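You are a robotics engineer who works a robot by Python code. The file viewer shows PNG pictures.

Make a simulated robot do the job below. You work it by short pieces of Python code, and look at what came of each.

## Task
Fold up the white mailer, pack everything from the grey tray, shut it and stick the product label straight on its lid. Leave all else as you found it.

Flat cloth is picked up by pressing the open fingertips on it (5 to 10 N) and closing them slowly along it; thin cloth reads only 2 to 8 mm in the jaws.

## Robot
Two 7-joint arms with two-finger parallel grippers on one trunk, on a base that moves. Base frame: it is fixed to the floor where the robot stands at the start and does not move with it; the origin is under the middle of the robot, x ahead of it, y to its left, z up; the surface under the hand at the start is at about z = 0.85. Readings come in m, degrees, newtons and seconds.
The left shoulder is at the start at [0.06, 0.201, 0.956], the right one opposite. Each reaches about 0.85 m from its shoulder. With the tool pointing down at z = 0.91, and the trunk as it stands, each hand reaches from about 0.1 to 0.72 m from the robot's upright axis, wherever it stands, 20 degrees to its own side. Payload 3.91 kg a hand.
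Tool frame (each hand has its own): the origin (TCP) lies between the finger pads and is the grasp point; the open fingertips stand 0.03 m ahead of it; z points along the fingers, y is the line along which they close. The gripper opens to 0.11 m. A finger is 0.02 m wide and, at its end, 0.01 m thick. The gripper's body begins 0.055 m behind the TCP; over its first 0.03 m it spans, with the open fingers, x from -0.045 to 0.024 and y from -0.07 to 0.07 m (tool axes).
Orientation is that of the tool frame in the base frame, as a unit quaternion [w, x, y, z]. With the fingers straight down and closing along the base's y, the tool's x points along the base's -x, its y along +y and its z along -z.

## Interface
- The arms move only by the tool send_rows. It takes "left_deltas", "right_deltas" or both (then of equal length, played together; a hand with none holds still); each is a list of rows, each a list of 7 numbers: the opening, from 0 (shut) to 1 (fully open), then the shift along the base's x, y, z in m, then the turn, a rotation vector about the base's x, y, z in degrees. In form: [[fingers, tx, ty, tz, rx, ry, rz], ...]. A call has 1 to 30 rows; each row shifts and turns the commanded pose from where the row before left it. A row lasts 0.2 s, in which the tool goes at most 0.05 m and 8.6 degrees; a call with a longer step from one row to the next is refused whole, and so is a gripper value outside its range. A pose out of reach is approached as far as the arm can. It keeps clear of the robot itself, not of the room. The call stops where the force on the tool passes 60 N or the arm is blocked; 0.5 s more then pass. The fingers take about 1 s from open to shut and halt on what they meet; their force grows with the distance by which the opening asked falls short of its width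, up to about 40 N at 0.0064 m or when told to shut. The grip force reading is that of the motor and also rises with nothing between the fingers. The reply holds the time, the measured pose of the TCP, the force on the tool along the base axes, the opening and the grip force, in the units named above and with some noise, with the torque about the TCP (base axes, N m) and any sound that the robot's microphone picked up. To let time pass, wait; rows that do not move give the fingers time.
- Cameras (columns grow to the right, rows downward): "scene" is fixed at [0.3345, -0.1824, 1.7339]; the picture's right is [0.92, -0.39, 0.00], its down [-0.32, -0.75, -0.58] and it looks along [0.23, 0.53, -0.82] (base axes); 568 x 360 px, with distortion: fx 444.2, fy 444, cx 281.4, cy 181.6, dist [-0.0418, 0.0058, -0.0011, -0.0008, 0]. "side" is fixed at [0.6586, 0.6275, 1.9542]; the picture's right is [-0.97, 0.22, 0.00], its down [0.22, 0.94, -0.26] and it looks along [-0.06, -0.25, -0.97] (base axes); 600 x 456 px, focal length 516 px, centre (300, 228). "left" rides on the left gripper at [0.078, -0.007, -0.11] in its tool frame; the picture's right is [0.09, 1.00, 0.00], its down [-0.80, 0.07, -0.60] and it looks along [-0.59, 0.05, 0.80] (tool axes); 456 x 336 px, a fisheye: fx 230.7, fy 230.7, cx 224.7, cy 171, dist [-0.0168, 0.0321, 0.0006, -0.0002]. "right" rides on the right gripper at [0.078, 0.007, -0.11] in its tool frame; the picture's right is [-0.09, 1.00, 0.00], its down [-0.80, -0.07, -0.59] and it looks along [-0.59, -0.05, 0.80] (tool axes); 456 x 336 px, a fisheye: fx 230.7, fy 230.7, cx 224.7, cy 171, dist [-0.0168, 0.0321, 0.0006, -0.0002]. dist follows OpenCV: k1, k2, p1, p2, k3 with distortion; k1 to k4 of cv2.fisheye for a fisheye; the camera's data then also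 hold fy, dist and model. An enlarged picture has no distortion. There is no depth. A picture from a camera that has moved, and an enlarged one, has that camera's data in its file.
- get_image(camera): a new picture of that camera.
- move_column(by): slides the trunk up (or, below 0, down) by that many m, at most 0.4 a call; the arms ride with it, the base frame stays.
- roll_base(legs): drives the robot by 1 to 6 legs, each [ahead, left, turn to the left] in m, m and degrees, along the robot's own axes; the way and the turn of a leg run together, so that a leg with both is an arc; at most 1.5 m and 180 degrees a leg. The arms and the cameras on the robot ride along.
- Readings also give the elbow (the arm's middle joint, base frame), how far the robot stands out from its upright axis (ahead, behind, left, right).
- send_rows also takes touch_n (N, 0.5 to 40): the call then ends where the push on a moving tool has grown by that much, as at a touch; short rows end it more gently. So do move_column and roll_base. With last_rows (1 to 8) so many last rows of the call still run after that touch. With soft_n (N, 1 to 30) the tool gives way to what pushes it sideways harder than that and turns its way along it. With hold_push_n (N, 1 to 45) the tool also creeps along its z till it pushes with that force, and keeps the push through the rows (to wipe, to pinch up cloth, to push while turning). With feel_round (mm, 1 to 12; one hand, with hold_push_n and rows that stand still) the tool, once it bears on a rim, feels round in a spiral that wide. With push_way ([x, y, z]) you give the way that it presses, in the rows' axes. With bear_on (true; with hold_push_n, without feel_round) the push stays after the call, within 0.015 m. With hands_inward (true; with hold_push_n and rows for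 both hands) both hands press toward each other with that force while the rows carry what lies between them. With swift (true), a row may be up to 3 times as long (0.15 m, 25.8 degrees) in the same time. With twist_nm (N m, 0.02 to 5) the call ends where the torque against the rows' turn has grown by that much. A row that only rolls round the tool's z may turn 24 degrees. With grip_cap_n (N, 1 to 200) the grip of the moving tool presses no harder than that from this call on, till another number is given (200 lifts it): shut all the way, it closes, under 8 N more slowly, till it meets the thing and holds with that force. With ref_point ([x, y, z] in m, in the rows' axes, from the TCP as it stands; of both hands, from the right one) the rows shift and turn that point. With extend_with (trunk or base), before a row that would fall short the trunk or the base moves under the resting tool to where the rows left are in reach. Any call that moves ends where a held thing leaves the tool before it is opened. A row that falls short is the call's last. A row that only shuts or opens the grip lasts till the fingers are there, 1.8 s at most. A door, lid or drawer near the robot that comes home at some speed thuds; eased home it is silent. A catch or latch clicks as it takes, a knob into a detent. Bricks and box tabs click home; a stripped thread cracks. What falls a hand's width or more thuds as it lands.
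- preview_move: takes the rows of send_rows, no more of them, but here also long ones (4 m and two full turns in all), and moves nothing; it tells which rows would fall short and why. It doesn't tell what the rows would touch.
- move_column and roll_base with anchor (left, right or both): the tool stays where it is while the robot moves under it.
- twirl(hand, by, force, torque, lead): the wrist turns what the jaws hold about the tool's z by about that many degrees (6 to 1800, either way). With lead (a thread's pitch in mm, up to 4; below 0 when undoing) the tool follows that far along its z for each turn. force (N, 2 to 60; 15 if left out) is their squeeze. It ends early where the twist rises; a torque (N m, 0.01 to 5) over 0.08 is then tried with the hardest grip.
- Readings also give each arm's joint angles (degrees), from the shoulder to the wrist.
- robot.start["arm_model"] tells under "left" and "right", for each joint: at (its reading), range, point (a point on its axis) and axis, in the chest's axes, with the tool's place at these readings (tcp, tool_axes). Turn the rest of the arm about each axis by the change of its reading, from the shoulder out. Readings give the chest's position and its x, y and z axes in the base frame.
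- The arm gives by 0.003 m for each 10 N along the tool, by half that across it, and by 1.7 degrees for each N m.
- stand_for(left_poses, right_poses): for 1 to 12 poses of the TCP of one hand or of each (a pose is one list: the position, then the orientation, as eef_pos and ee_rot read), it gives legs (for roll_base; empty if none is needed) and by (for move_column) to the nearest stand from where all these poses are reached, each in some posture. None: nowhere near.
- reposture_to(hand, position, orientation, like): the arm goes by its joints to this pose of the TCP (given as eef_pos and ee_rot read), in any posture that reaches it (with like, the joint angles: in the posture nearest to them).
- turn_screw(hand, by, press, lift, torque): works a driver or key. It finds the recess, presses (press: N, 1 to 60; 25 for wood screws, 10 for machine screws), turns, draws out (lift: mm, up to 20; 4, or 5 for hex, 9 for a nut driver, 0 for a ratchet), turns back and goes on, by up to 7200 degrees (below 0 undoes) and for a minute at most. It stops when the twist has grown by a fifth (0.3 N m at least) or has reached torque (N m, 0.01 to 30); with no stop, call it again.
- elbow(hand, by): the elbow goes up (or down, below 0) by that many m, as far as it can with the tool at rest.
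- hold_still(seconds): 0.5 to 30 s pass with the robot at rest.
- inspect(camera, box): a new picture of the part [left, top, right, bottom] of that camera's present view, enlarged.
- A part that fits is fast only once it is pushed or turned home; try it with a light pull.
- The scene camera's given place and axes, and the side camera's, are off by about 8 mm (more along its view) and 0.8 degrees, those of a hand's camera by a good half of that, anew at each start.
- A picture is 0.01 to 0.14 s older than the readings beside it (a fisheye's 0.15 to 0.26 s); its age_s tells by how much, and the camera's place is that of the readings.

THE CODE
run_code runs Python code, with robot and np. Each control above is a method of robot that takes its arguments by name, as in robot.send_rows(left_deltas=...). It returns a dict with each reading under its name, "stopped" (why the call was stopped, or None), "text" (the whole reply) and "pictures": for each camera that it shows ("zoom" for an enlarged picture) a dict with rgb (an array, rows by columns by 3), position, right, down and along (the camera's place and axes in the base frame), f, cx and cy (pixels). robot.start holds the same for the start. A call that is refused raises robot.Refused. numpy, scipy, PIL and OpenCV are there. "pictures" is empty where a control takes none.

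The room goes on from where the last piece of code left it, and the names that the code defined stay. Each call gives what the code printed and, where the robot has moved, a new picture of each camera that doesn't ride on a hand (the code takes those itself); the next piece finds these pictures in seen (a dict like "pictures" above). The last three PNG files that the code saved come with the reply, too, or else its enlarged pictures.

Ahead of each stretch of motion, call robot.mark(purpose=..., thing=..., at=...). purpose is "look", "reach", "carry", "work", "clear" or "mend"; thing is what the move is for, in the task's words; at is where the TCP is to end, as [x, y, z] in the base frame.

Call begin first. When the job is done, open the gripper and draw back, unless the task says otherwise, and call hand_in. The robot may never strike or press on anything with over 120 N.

Request:
begin()

```text
The code runs in /workdir/runs/start0.
t: 0.0
left_eef_pos: [0.2846, 0.3422, 1.1222]
left_ee_rot: [-0.002, 0.0, 1.0, -0.001]
left_contact_force: [0.7, 0.4, 0.5]
left_wrist_torque: [0.01, 0.01, -0.02]
left_gripper_width: 0.1098
left_finger_force: 0.0
left_joint angles: [2.6, -13.6, 1.1, 90.8, -20.2, 101.6, -5.8]
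left_elbow: [-0.0181, 0.3124, 1.2646]
right_eef_pos: [0.3734, 0.0536, 1.1297]
right_ee_rot: [-0.001, 0.0, 1.0, 0.0]
right_contact_force: [0.3, -0.5, -0.2]
right_wrist_torque: [0.02, -0.03, -0.01]
right_gripper_width: 0.1098
right_finger_force: 0.1
right_joint angles: [-51.9, 30.6, -3.7, 63.5, -11.4, 100.9, 47.7]
right_elbow: [0.1666, -0.175, 1.2745]
trunk travel left (down, up): [-0.4, 0.19]
robot x, y, heading: [0.0004, 0.0028, -0.0]
stands out: [0.426, 0.287, 0.413, 0.298]
chest position: [-0.0001, 0.0017, 0.9562]
chest axes: [[1.0, 0.0, -0.001], [0.0, 1.0, -0.0009], [0.001, 0.0009, 1.0]]
at 0 s; pictures: scene, side
```

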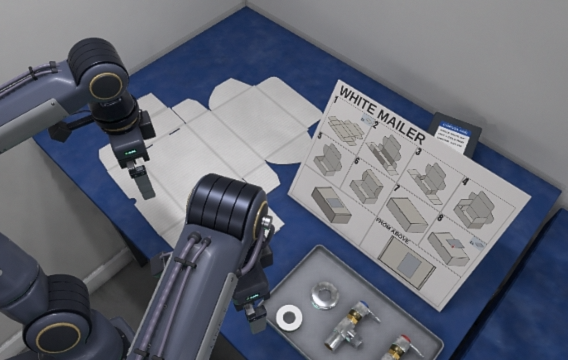

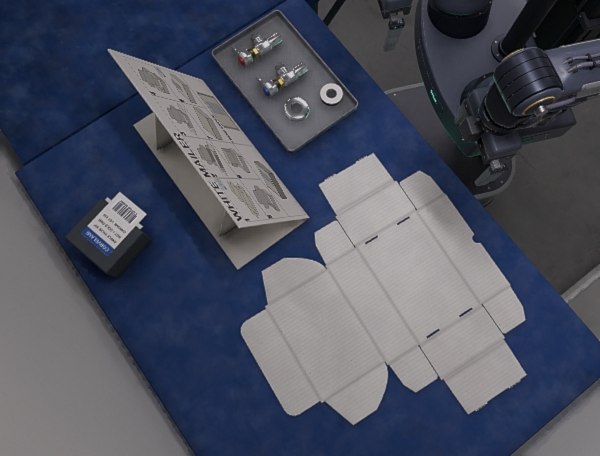

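```python
from PIL import Image
import os
print(robot.start.keys())
print(robot.start['pictures'].keys())
for k,v in robot.start['pictures']['scene'].items():
    if k!='rgb': print(k,v)
print(robot.start['arm_model'])
def save(p,name,s=1):
    im=Image.fromarray(p['rgb'] if isinstance(p,dict) else p)
    if s!=1: im=im.resize((int(im.width*s),int(im.height*s)),Image.LANCZOS)
    im.save(name)
r=robot.inspect(camera='scene',box=[285,70,535,320])
print(r['text'])
z=r['pictures']['zoom']; print(z['rgb'].shape, {k:v for k,v in z.items() if k!='rgb'})
save(z,'sheet.png')
```

```text
dict_keys(['stopped', 'text', 't', 'left_eef_pos', 'left_ee_rot', 'left_contact_force', 'left_wrist_torque', 'left_gripper_width', 'left_finger_force', 'left_joint angles', 'left_elbow', 'right_eef_pos', 'right_ee_rot', 'right_contact_force', 'right_wrist_torque', 'right_gripper_width', 'right_finger_force', 'right_joint angles', 'right_elbow', 'trunk travel left (down, up)', 'robot x, y, heading', 'stands out', 'chest position', 'chest axes', 'pictures', 'arm_model'])
dict_keys(['scene', 'right', 'left', 'side'])
position [ 0.3345 -0.1824  1.7339]
right [ 0.921  -0.3897  0.    ]
down [-0.3178 -0.7511 -0.5786]
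along [ 0.2255  0.5329 -0.8156]
f 444.2
cx 281.4
cy 181.6
fy 444.0
dist [-0.0418  0.0058 -0.0011 -0.0008  0.    ]
model radial
age_s 0.075
{'left': {'at': [2.62, -13.65, 1.12, 90.79, -20.21, 101.56, -5.84], 'range': [[-129.0, 129.0], [-84.0, 118.0], [-147.0, 147.0], [2.0, 152.0], [-164.0, 164.0], [-115.0, 115.0], [-172.0, 172.0]], 'point': [[0.0592, 0.1455, -0.1508], [0.059, 0.2005, 0.0005], [0.0351, 0.2332, 0.0934], [-0.0209, 0.3095, 0.3103], [0.0764, 0.3194, 0.3304], [0.2831, 0.3405, 0.3731], [0.2832, 0.3406, 0.3031]], 'axis': [[-0.0009, 0.3421, 0.9397], [-0.0454, 0.9387, -0.3417], [0.2366, -0.3223, -0.9166], [-0.0263, 0.9409, -0.3376], [-0.9744, -0.0996, -0.2015], [-0.1018, 0.9948, 0.0008], [-0.001, -0.0009, 1.0]], 'slides': [False, False, False, False, False, False, False], 'tcp': [0.2833, 0.3407, 0.1681], 'tool_axes': [[-1.0, 0.0, -0.001], [0.0, 1.0, 0.0009], [0.001, 0.0009, -1.0]]}, 'right': {'at': [-51.93, 30.65, -3.74, 63.47, -11.43, 100.94, 47.75], 'range': [[-129.0, 129.0], [-84.0, 118.0], [-147.0, 147.0], [2.0, 152.0], [-164.0, 164.0], [-115.0, 115.0], [-172.0, 172.0]], 'point': [[0.0592, -0.147, -0.151], [0.059, -0.2023, 0.0001], [0.0908, -0.194, 0.096], [0.165, -0.1749, 0.3199], [0.2309, -0.1023, 0.339], [0.3708, 0.0519, 0.3796], [0.3709, 0.052, 0.3096]], 'axis': [[0.0009, 0.3438, -0.9391], [-0.7875, 0.579, 0.2112], [0.3134, 0.0811, 0.9462], [-0.7511, 0.6308, 0.1947], [0.6598, 0.7267, 0.1912], [-0.7404, 0.6722, 0.0001], [0.0009, 0.0012, -1.0]], 'slides': [False, False, False, False, False, False, False], 'tcp': [0.371, 0.0521, 0.1746], 'tool_axes': [[-1.0, -0.0003, -0.0009], [-0.0003, 1.0, 0.0012], [0.0009, 0.0012, -1.0]]}}
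1.40 times; it has an f, cx and cy of its own
(357, 568, 3) {'position': array([ 0.3345, -0.1824,  1.7339]), 'right': array([ 0.921 , -0.3897,  0.    ]), 'down': array([-0.3178, -0.7511, -0.5786]), 'along': array([ 0.2255,  0.5329, -0.8156]), 'f': 623.4, 'cx': 152.5, 'cy': 159.0, 'age_s': 0.075}
at 0 s; pictures: sheet.png
```

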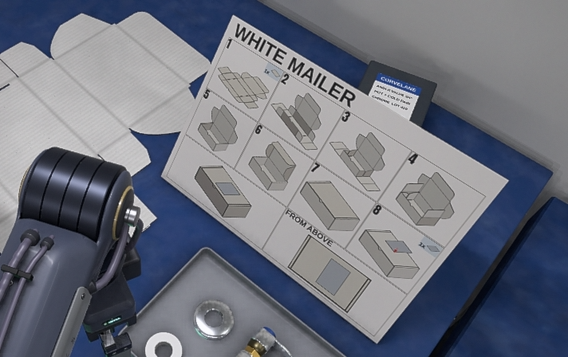

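```python
def zoom(cam,box,name=None,s=1):
    r=robot.inspect(camera=cam,box=box)
    z=r['pictures']['zoom']
    if name: save(z,name,s)
    return z
zoom('scene',[320,100,410,160],'a.png',2)
zoom('scene',[360,125,450,185],'b.png',2)
zoom('scene',[405,155,505,235],'c.png',2)
```

```text
at 0 s; pictures: a.png, b.png, c.png
```

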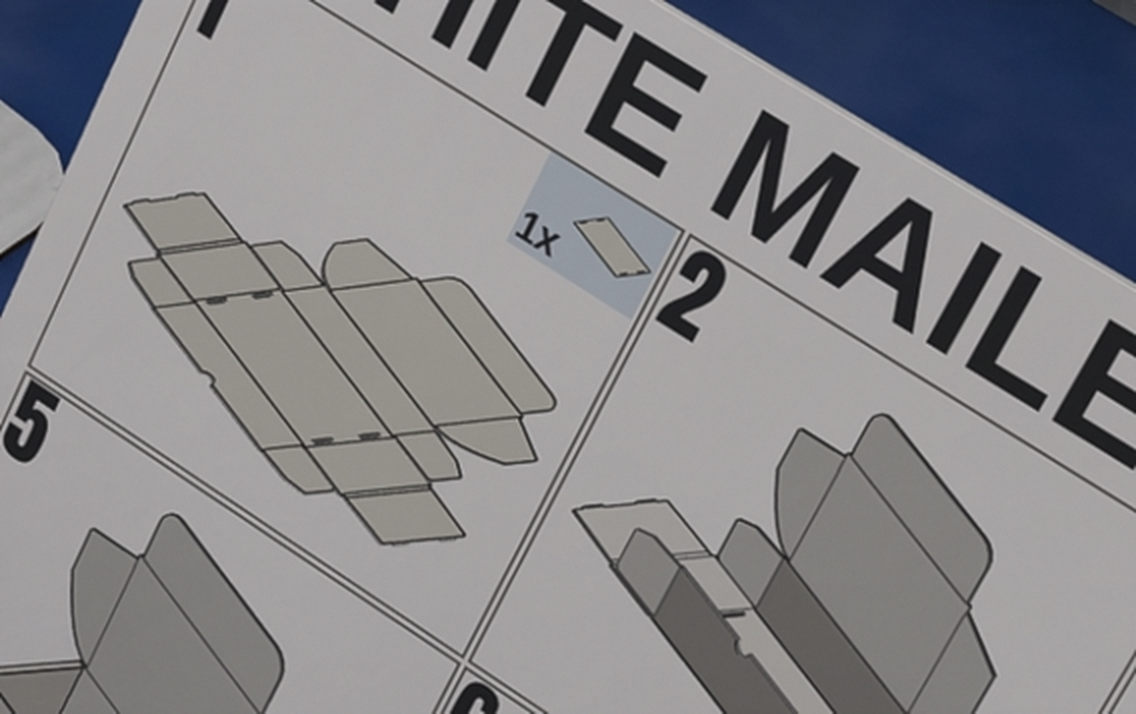

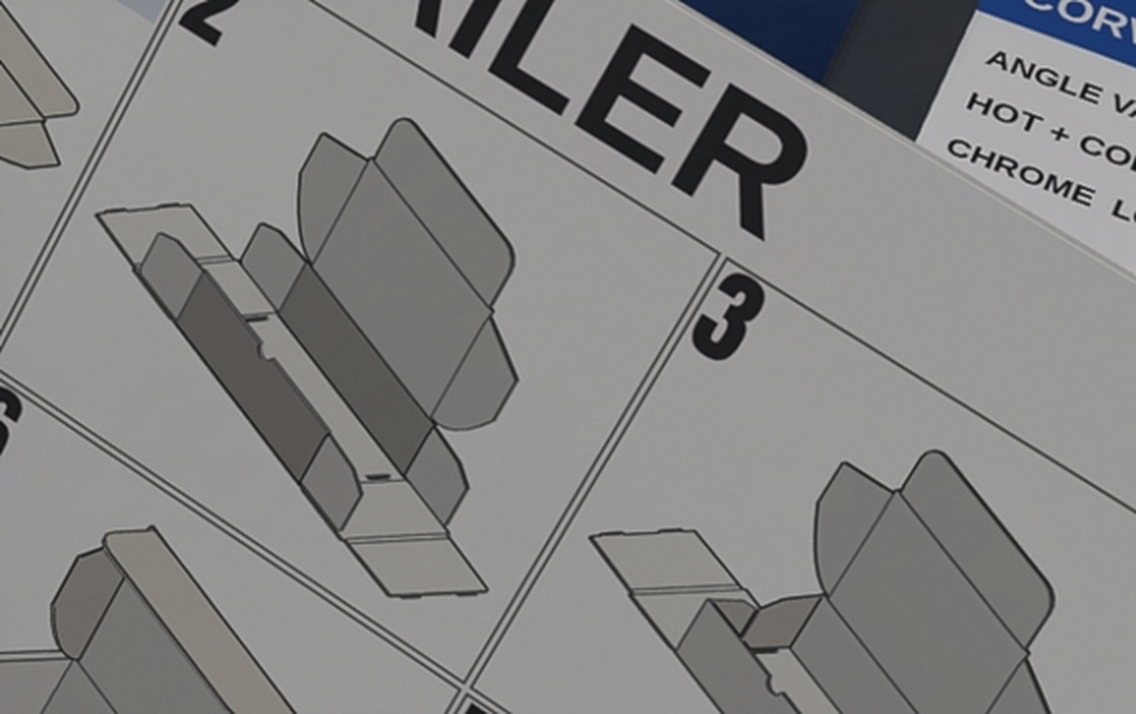

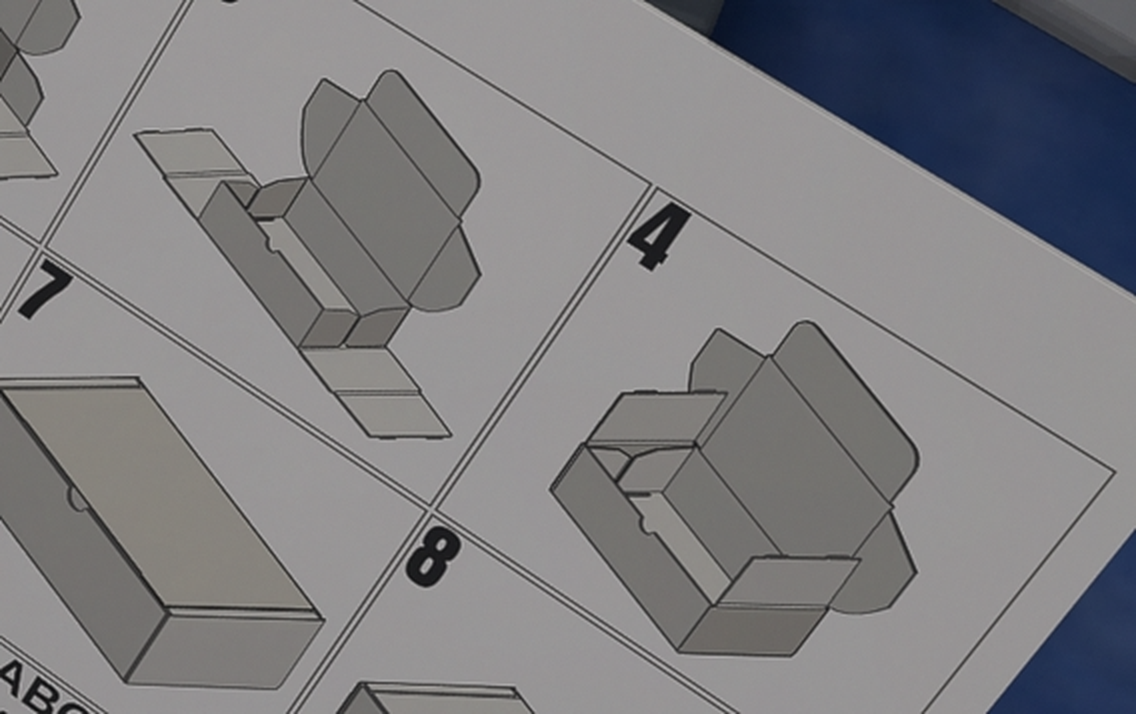

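```python
zoom('scene',[300,135,395,210],'a.png',2)
zoom('scene',[375,190,500,275],'b.png',2)
zoom('scene',[360,210,465,310],'c.png',2)
```

```text
at 0 s; pictures: a.png, b.png, c.png
```

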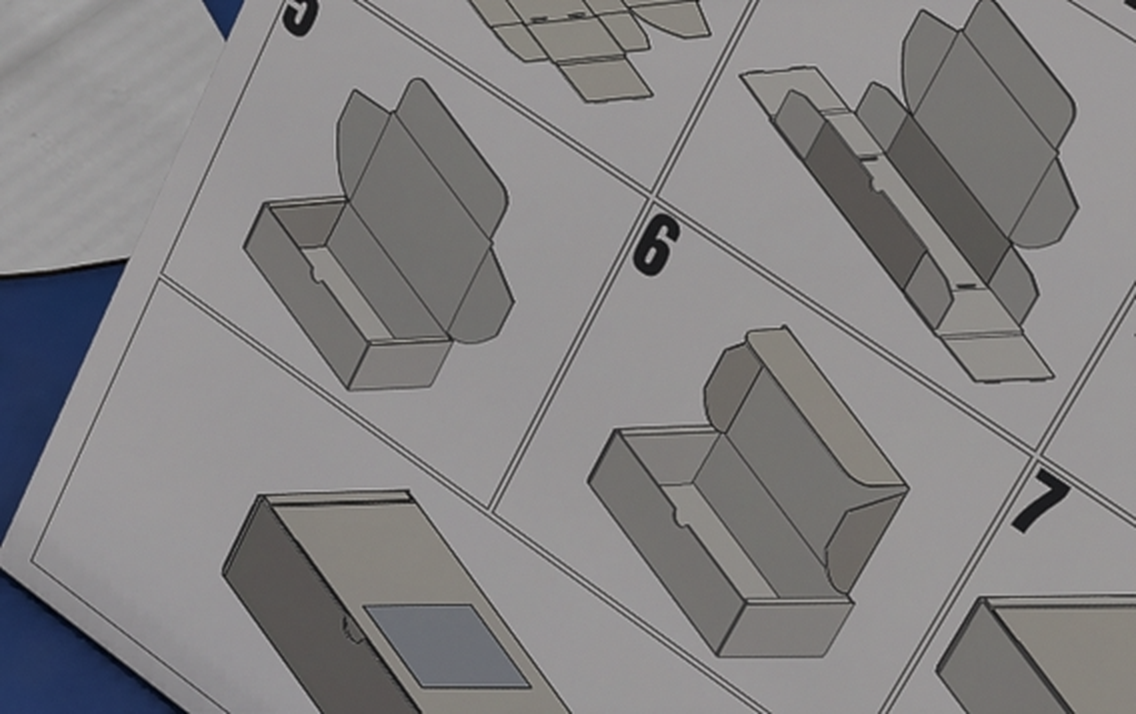

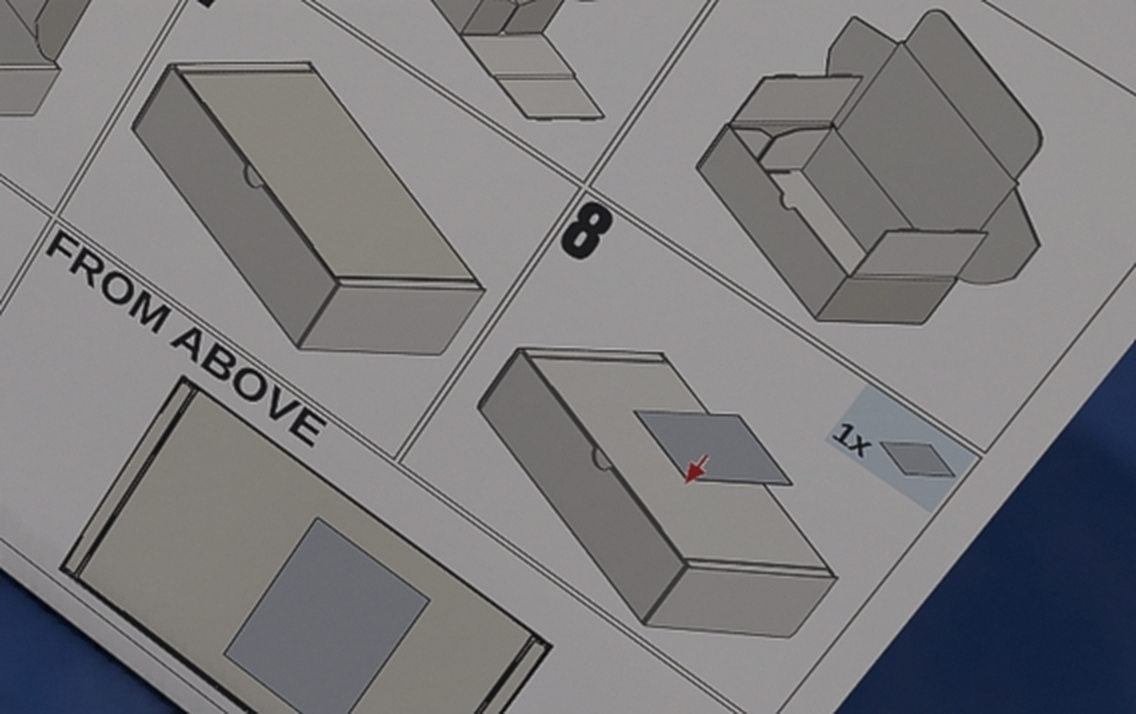

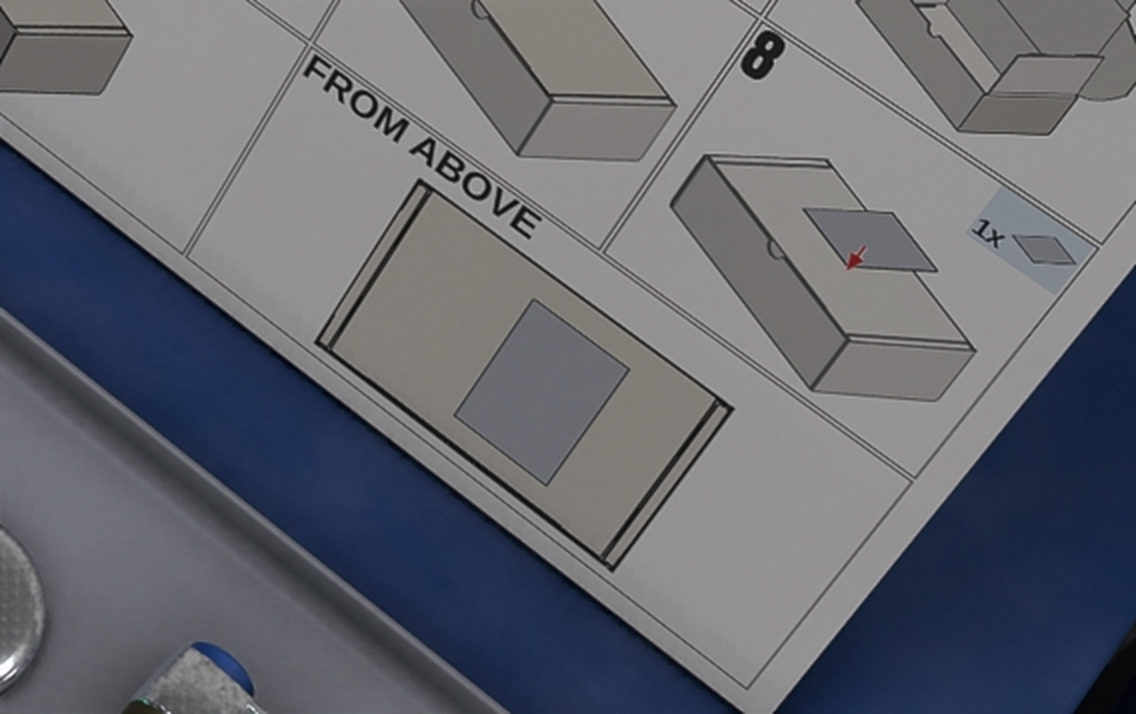

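```python
z1=zoom('side',[230,140,540,435],'a.png',2)
z2=zoom('side',[200,5,370,160],'b.png',2)
z3=zoom('side',[55,180,165,285],'c.png',2)
```

```text
at 0 s; pictures: a.png, b.png, c.png
```

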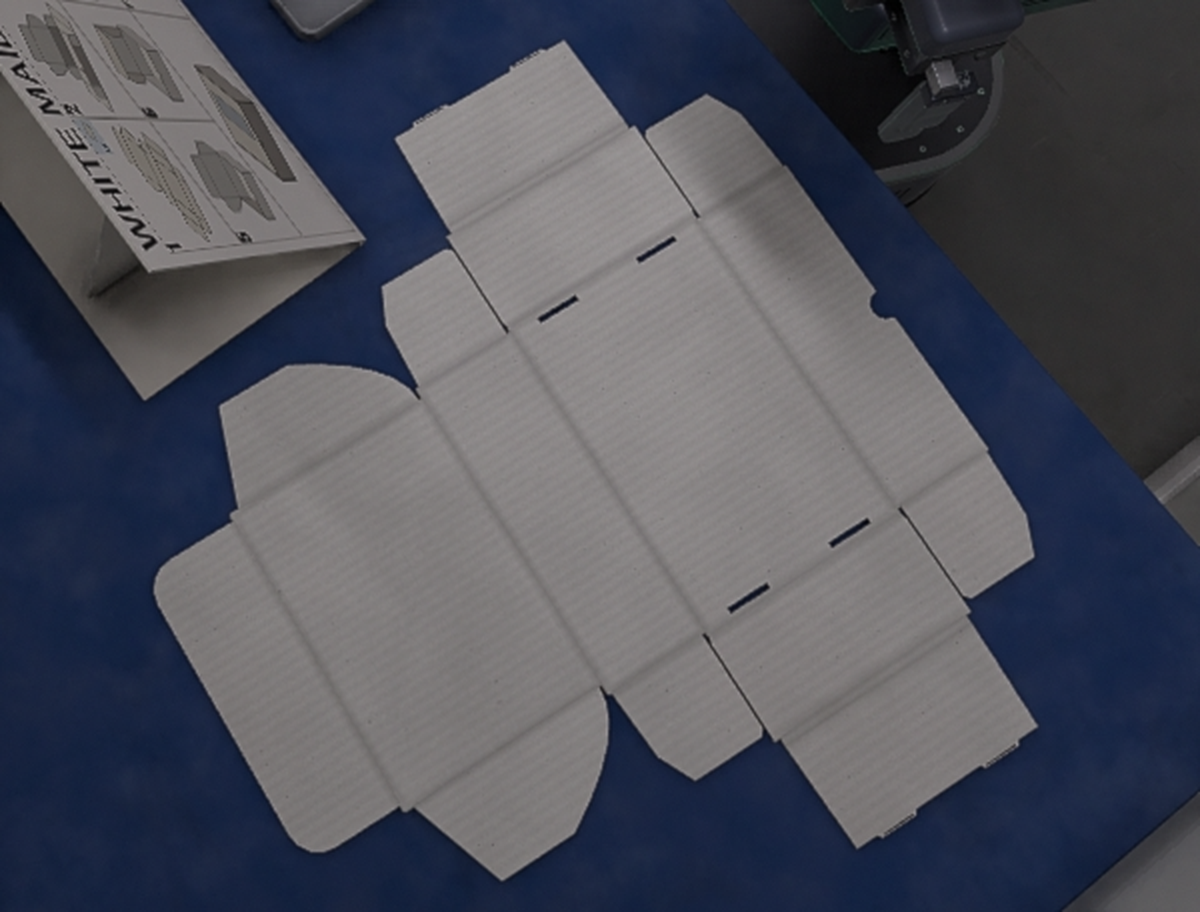

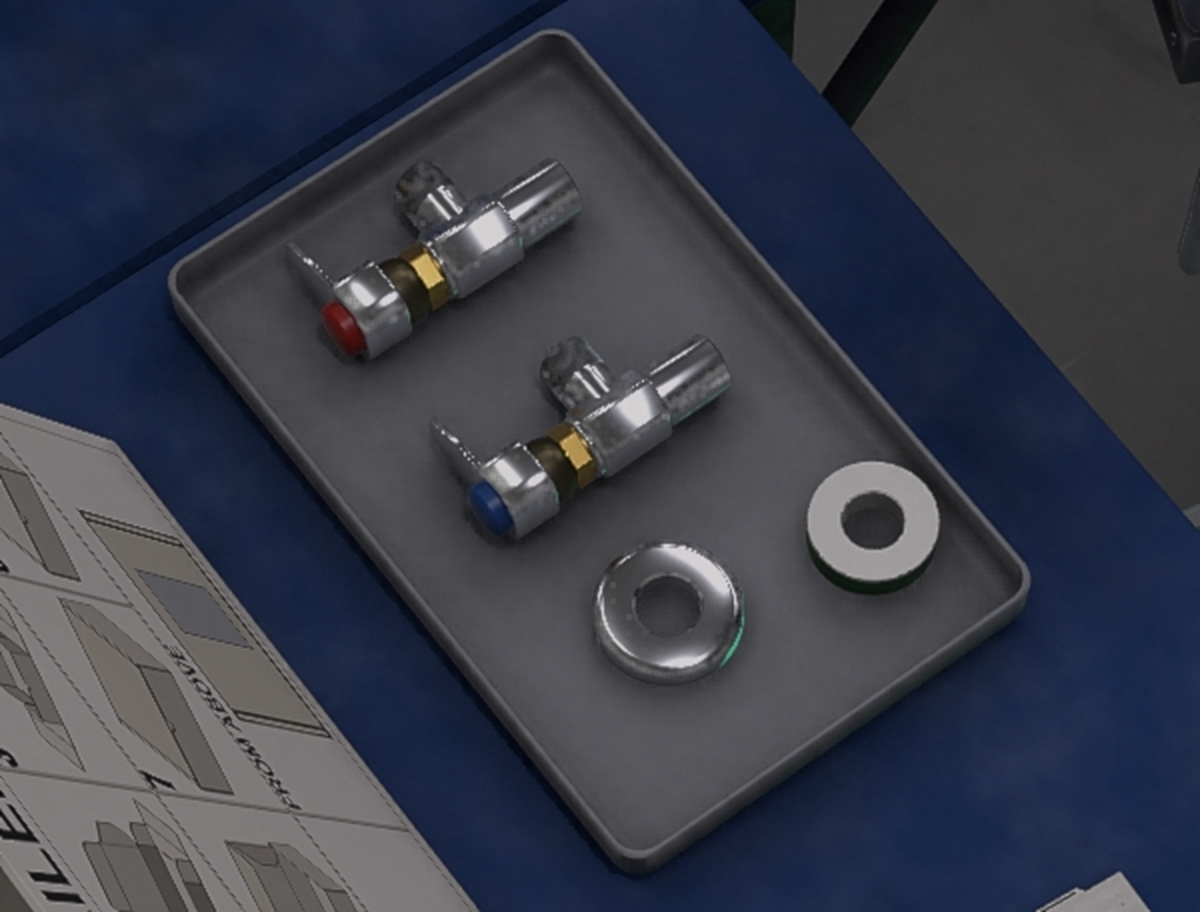

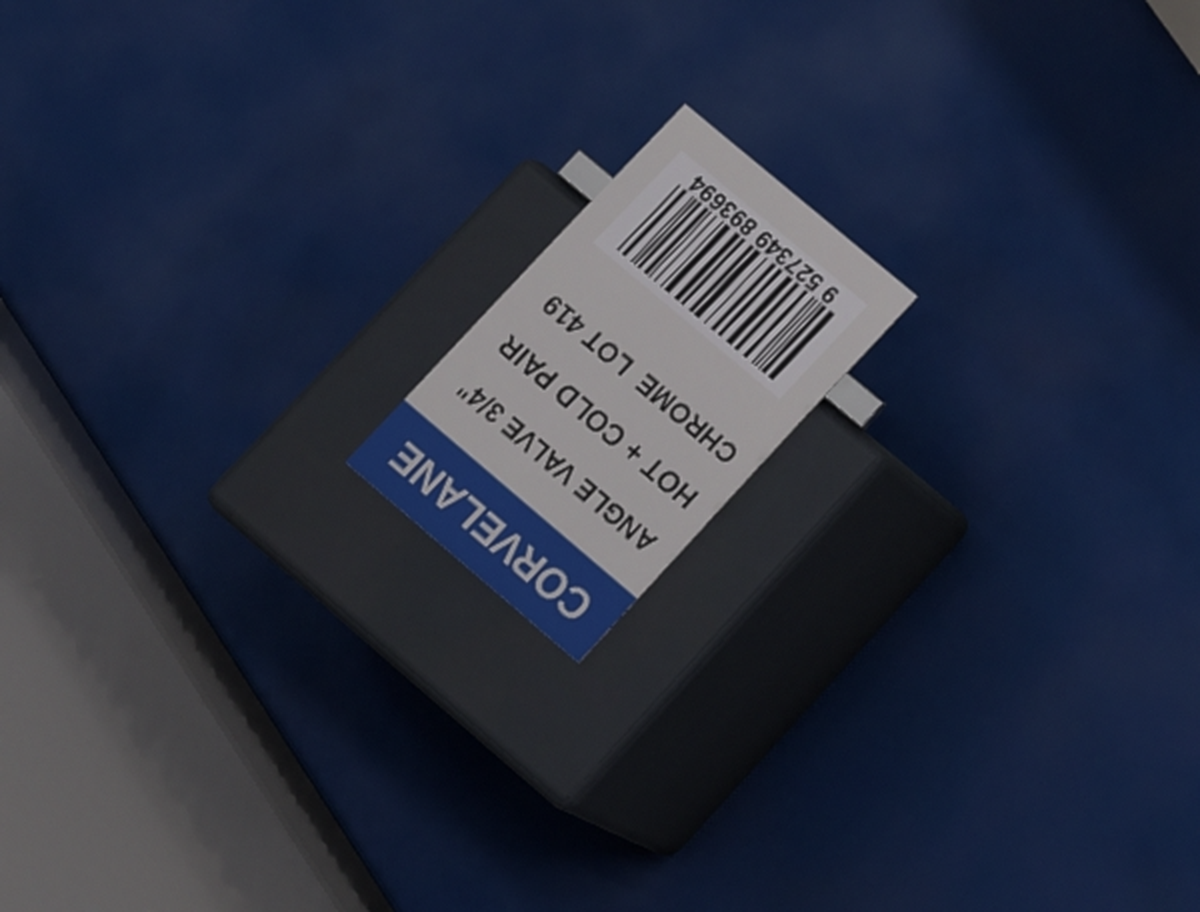

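```python
pl=robot.get_image(camera='left')['pictures']['left']; save(pl,'a.png',2)
pr=robot.get_image(camera='right')['pictures']['right']; save(pr,'b.png',2)
print({k:v for k,v in pl.items() if k!='rgb'})
print({k:v for k,v in pr.items() if k!='rgb'})
print({k:v for k,v in robot.start['pictures']['side'].items() if k!='rgb'})
```

```text
{'position': array([0.2072, 0.3358, 1.2319]), 'right': array([-0.0872,  0.9962,  0.001 ]), 'down': array([0.8023, 0.0696, 0.5929]), 'along': array([ 0.5906,  0.0525, -0.8053]), 'f': 230.7, 'cx': 224.7, 'cy': 171.0, 'fy': 230.7, 'dist': array([-0.0168,  0.0321,  0.0006, -0.0002]), 'model': 'fisheye', 'age_s': 0.2}
{'position': array([0.295 , 0.0619, 1.2396]), 'right': array([ 0.0881,  0.9961, -0.0027]), 'down': array([ 0.8023, -0.0693,  0.5929]), 'along': array([ 0.5904, -0.0545, -0.8052]), 'f': 230.7, 'cx': 224.7, 'cy': 171.0, 'fy': 230.7, 'dist': array([-0.0168,  0.0321,  0.0006, -0.0002]), 'model': 'fisheye', 'age_s': 0.223}
{'position': array([0.6586, 0.6275, 1.9542]), 'right': array([-0.9747,  0.2235,  0.    ]), 'down': array([ 0.2159,  0.9419, -0.2573]), 'along': array([-0.0575, -0.2508, -0.9663]), 'f': 515.5, 'cx': 300.0, 'cy': 228.0, 'age_s': 0.11}
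at 0 s; pictures: a.png, b.png
```

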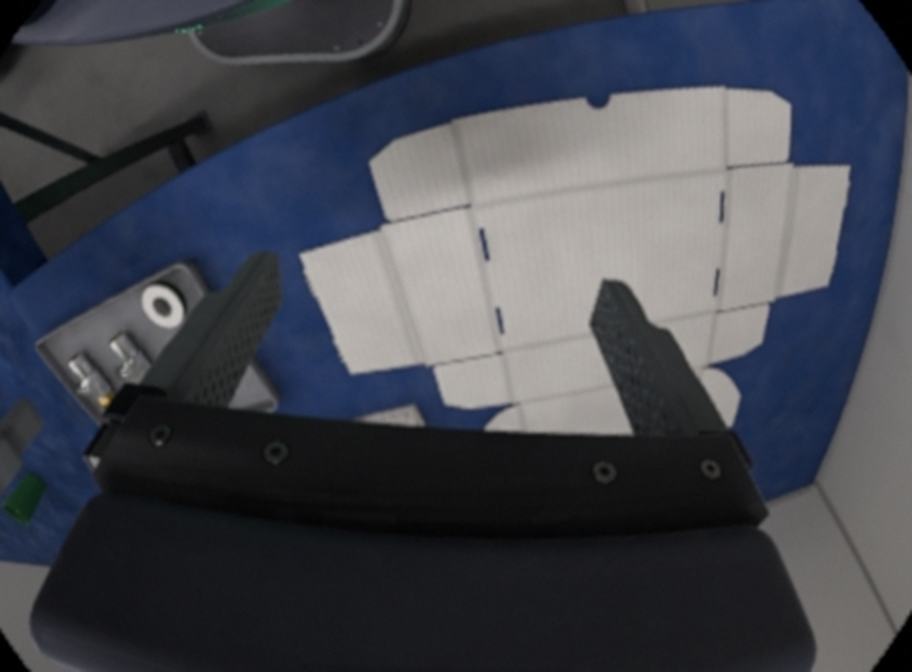

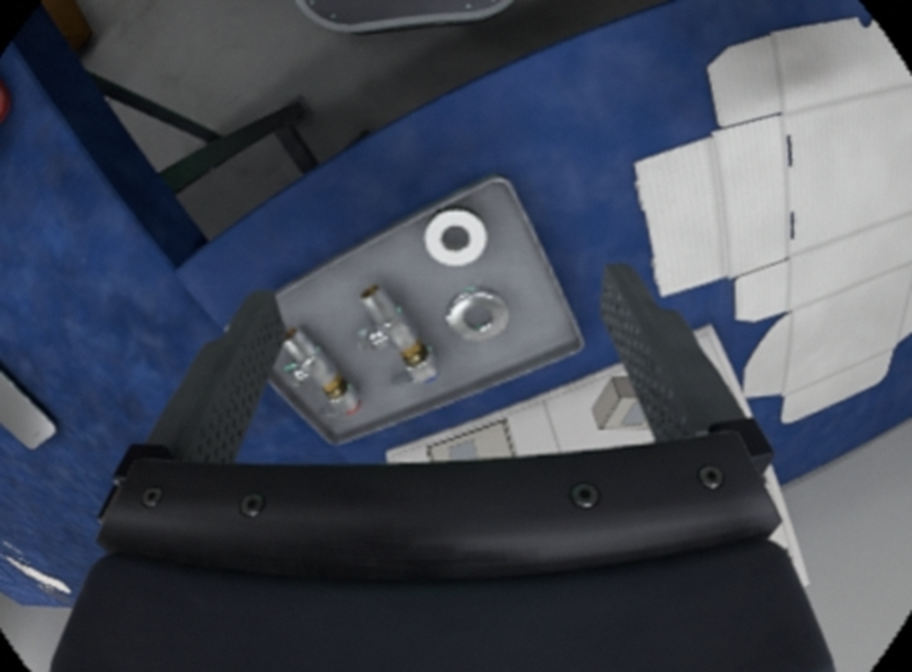

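```python
import cv2
from scipy.spatial.transform import Rotation as Rot
def ray(p,u,v):
    f=p['f']; fy=p.get('fy',f)
    if 'dist' in p and p.get('model')=='fisheye':
        K=np.array([[f,0,p['cx']],[0,fy,p['cy']],[0,0,1.]])
        xd=(u-p['cx'])/f; yd=(v-p['cy'])/fy
        rd=np.hypot(xd,yd); th=rd; k=p['dist']
        for _ in range(20):
            g=th*(1+k[0]*th**2+k[1]*th**4+k[2]*th**6+k[3]*th**8)-rd
            dg=1+3*k[0]*th**2+5*k[1]*th**4+7*k[2]*th**6+9*k[3]*th**8
            th-=g/dg
        s=np.sin(th)/max(rd,1e-9)
        d=xd*s*np.array(p['right'])+yd*s*np.array(p['down'])+np.cos(th)*np.array(p['along'])
    else:
        if 'dist' in p:
            K=np.array([[f,0,p['cx']],[0,fy,p['cy']],[0,0,1.]])
            x,y=cv2.undistortPoints(np.array([[[u,v]]],float),K,np.array(p['dist'],float))[0,0]
        else:
            x=(u-p['cx'])/f; y=(v-p['cy'])/fy
        d=x*np.array(p['right'])+y*np.array(p['down'])+np.array(p['along'])
    return np.array(p['position'],float), d/np.linalg.norm(d)
def onz(p,u,v,z):
    o,d=ray(p,u,v); return o+d*(z-o[2])/d[2]
def proj(p,P):
    P=np.atleast_2d(np.array(P,float))-np.array(p['position'])
    X=P@np.array(p['right']);Y=P@np.array(p['down']);Z=P@np.array(p['along'])
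    f=p['f']; fy=p.get('fy',f)
    if 'dist' in p and p.get('model')=='fisheye':
        r=np.hypot(X,Y); th=np.arctan2(r,Z); k=p['dist']
        td=th*(1+k[0]*th**2+k[1]*th**4+k[2]*th**6+k[3]*th**8)
        x=X/np.maximum(r,1e-9)*td;y=Y/np.maximum(r,1e-9)*td
    else:
        x=X/Z;y=Y/Z
        if 'dist' in p:
            k1,k2,p1,p2,k3=p['dist']; r2=x*x+y*y; c=1+k1*r2+k2*r2**2+k3*r2**3
            x,y=x*c+2*p1*x*y+p2*(r2+2*x*x), y*c+p1*(r2+2*y*y)+2*p2*x*y
    return np.stack([x*f+p['cx'],y*fy+p['cy']],1)
def tri(rays):
    A=np.zeros((3,3));b=np.zeros(3)
    for o,d in rays:
        M=np.eye(3)-np.outer(d,d);A+=M;b+=M@o
    P=np.linalg.solve(A,b)
    return P,[float(np.linalg.norm((np.eye(3)-np.outer(d,d))@(P-o))) for o,d in rays]
np.set_printoptions(precision=4,suppress=True,linewidth=150)
def s2(u,v,s=2): return ((u+0.5)/s-0.5,(v+0.5)/s-0.5)
pts={'slotA1':(657,249),'slotA2':(558,309),'slotB1':(849,532),'slotB2':(748,598),
'baseFR':(698,216),'baseBR':(508,331),'baseFL':(901,510),'baseBL':(706,635),
'frontR':(783,163),'frontL':(989,451),'notch':(884,304),'backtopR':(419,398),'backtopL':(603,689),'lidR':(237,514),'lidL':(410,808),
'inR_f':(564,40),'inR_b':(396,139),'inL_f':(1038,726),'inL_b':(857,848)}
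for k,(u,v) in pts.items(): print(k,onz(z1,*s2(u,v),0.853))
print('left cam')
for k,(u,v) in {'slotA1':(484,244),'slotA2':(499,320),'slotB1':(722,206),'slotB2':(716,282),'baseFR':(470,205),'baseFL':(728,168),'inR_f':(301,256),'inR_b':(352,374),'inL_f':(850,166),'inL_b':(829,286)}.items():
    print(k,onz(pl,*s2(u,v),0.853), tri([ray(pl,*s2(u,v)),ray(z1,*s2(*pts[k]))]))
print('right cam')
for k,(u,v) in {'slotA1':(789,151),'slotA2':(792,225),'inR_f':(635,163),'inR_b':(661,296)}.items():
    print(k,onz(pr,*s2(u,v),0.853), tri([ray(pr,*s2(u,v)),ray(z1,*s2(*pts[k]))]))
```

```text
slotA1 [0.3657 0.3759 0.853 ]
slotA2 [0.4464 0.4029 0.853 ]
slotB1 [0.2926 0.5994 0.853 ]
slotB2 [0.3729 0.6266 0.853 ]
baseFR [0.3301 0.3587 0.853 ]
baseBR [0.4851 0.4104 0.853 ]
baseFL [0.2532 0.5931 0.853 ]
baseBL [0.4075 0.6437 0.853 ]
frontR [0.2585 0.3337 0.853 ]
frontL [0.1809 0.5678 0.853 ]
notch [0.2195 0.4511 0.853 ]
backtopR [0.5579 0.4431 0.853 ]
backtopL [0.4846 0.6622 0.853 ]
lidR [0.6989 0.4937 0.853 ]
lidL [0.6281 0.7068 0.853 ]
inR_f [0.389  0.2048 0.853 ]
inR_b [0.5289 0.2527 0.853 ]
inL_f [0.209  0.7498 0.853 ]
inL_b [0.3497 0.7961 0.853 ]
left cam
slotA1 [0.3734 0.3814 0.853 ] (array([0.3686, 0.3793, 0.8648]), [0.0007526334314668788, 0.0007526334314668072])
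slotA2 [0.4534 0.4065 0.853 ] (array([0.448 , 0.4047, 0.8614]), [0.00019101622042162647, 0.00019101622042158947])
slotB1 [0.3011 0.6056 0.853 ] (array([0.2974, 0.5989, 0.8639]), [0.0013599380613207581, 0.0013599380613206222])
slotB2 [0.3827 0.6311 0.853 ] (array([0.3769, 0.6252, 0.8626]), [0.001999183438899685, 0.0019991834388998044])
baseFR [0.3375 0.3649 0.853 ] (array([0.3336, 0.3629, 0.8661]), [0.0011267544372201834, 0.0011267544372201156])
baseFL [0.2632 0.5993 0.853 ] (array([0.2597, 0.5922, 0.8654]), [0.0022009518790294244, 0.0022009518790293797])
inR_f [0.397  0.2129 0.853 ] (array([0.3919, 0.2131, 0.8649]), [0.0034919031513979395, 0.0034919031513980527])
inR_b [0.5369 0.2576 0.853 ] (array([0.5298, 0.2576, 0.862 ]), [0.0017800281789180875, 0.0017800281789181714])
inL_f [0.2207 0.7572 0.853 ] (array([0.2173, 0.747 , 0.8647]), [0.0035367505259669123, 0.0035367505259667788])
inL_b [0.3623 0.805  0.853 ] (array([0.3555, 0.7927, 0.8649]), [0.0027934431158948615, 0.002793443115894926])
right cam
slotA1 [0.3753 0.3866 0.853 ] (array([0.371 , 0.3778, 0.8649]), [0.0021940990256441753, 0.0021940990256443275])
slotA2 [0.4552 0.4119 0.853 ] (array([0.4498, 0.404 , 0.8626]), [0.001683917555494457, 0.0016839175554945523])
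inR_f [0.3966 0.2158 0.853 ] (array([0.3926, 0.2102, 0.8673]), [0.00020473266343468485, 0.0002047326634347238])
inR_b [0.5375 0.2601 0.853 ] (array([0.5307, 0.2555, 0.8628]), [0.0008035442078106149, 0.0008035442078108088])
at 0 s; pictures: none, as the robot has not moved
```

```python
zoom('scene',[170,65,330,175],'a.png',2)
zoom('scene',[90,85,230,195],'b.png',2)
zoom('scene',[215,140,305,250],'c.png',2)
```

```text
at 0 s; pictures: a.png, b.png, c.png
```

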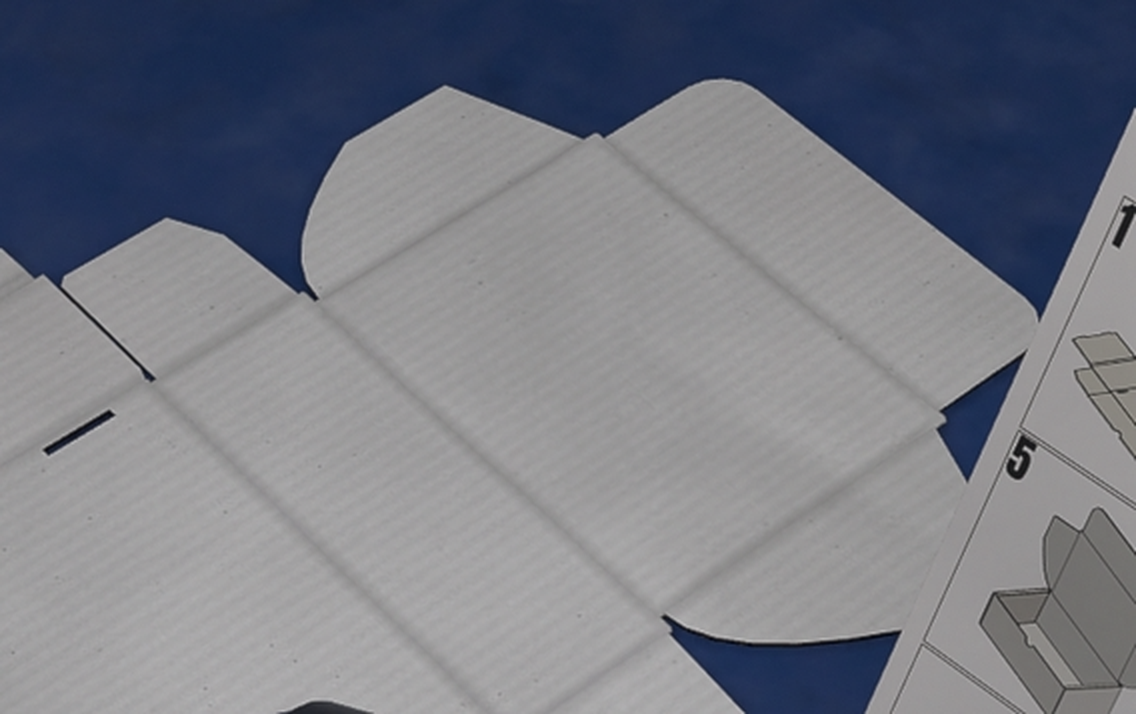

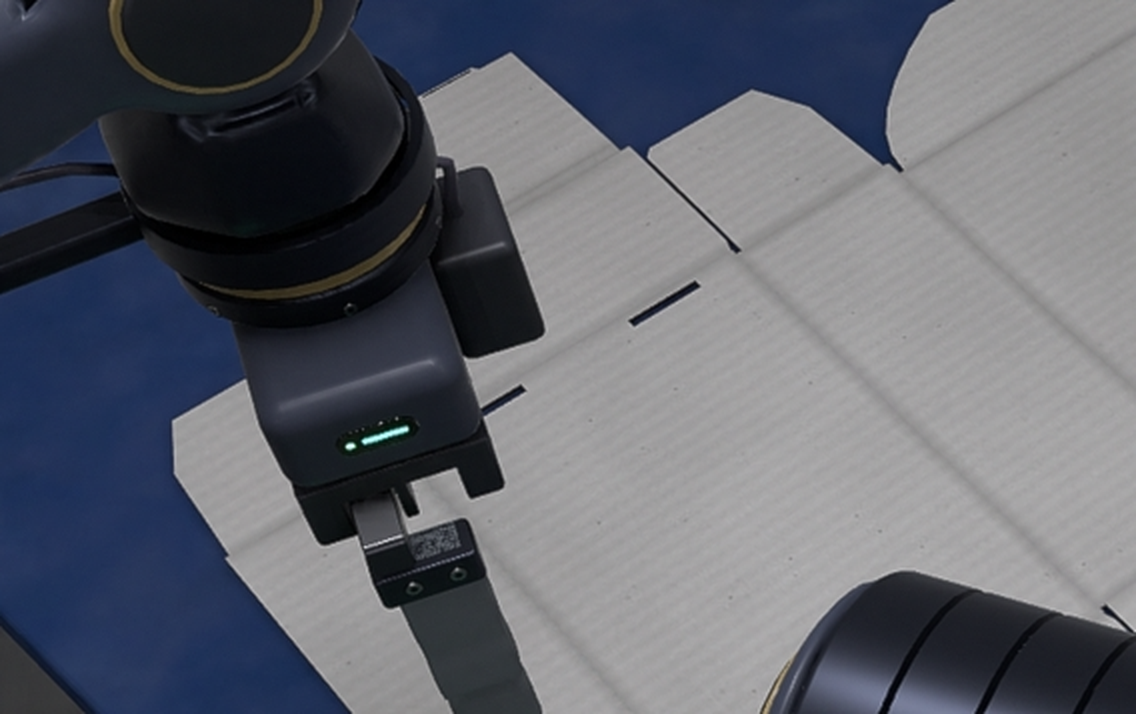

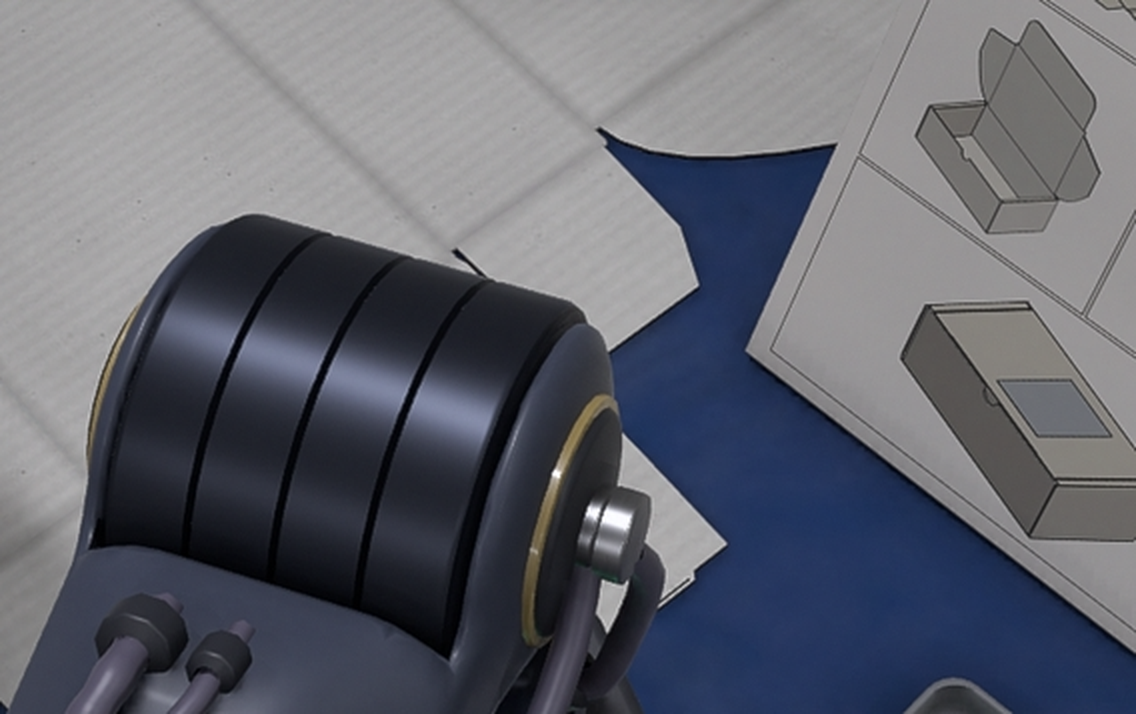

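```python
from PIL import ImageDraw
TH=np.radians(18.3); C0=np.array([0.373,0.502,0.0])
def Rz(a): return np.array([[np.cos(a),-np.sin(a),0],[np.sin(a),np.cos(a),0],[0,0,1]])
def B2W(q): return (Rz(TH)@np.array(q,float).T).T+C0
def W2B(P): return (Rz(-TH)@(np.array(P,float)-C0).T).T
def ortho(p,z,ur,vr,res=0.001,name=None,grid=0.05):
    # picture: up = +u, left = +v
    us=np.arange(ur[1],ur[0],-res); vs=np.arange(vr[1],vr[0],-res)
    U,V=np.meshgrid(us,vs,indexing='ij')
    P=B2W(np.stack([U.ravel(),V.ravel(),np.full(U.size,z)],1))
    q=proj(p,P).astype(np.float32)
    im=cv2.remap(np.ascontiguousarray(p['rgb']),q[:,0].reshape(U.shape),q[:,1].reshape(U.shape),cv2.INTER_CUBIC)
    im=Image.fromarray(im)
    if grid:
        d=ImageDraw.Draw(im,'RGBA')
        for u in np.arange(np.ceil(ur[0]/grid)*grid,ur[1],grid):
            y=(ur[1]-u)/res; d.line([(0,y),(im.width,y)],fill=(255,255,0,70)); d.text((2,y-11),'%.3f'%u,fill=(255,255,0,255))
        for v in np.arange(np.ceil(vr[0]/grid)*grid,vr[1],grid):
            x=(vr[1]-v)/res; d.line([(x,0),(x,im.height)],fill=(255,255,0,70)); d.text((x+2,2),'%.3f'%v,fill=(255,255,0,255))
    if name: im.save(name)
    return im
side0=robot.start['pictures']['side']; scene0=robot.start['pictures']['scene']
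ortho(side0,0.86,(-0.45,0.65),(-0.95,0.55),0.00125,'a.png',0.1)
ortho(z1,0.86,(-0.25,0.40),(-0.35,0.35),0.0006,'b.png',0.05)
print(W2B([0,0,0]))
```

```text
[-0.5118 -0.3595  0.    ]
at 0 s; pictures: a.png, b.png
```

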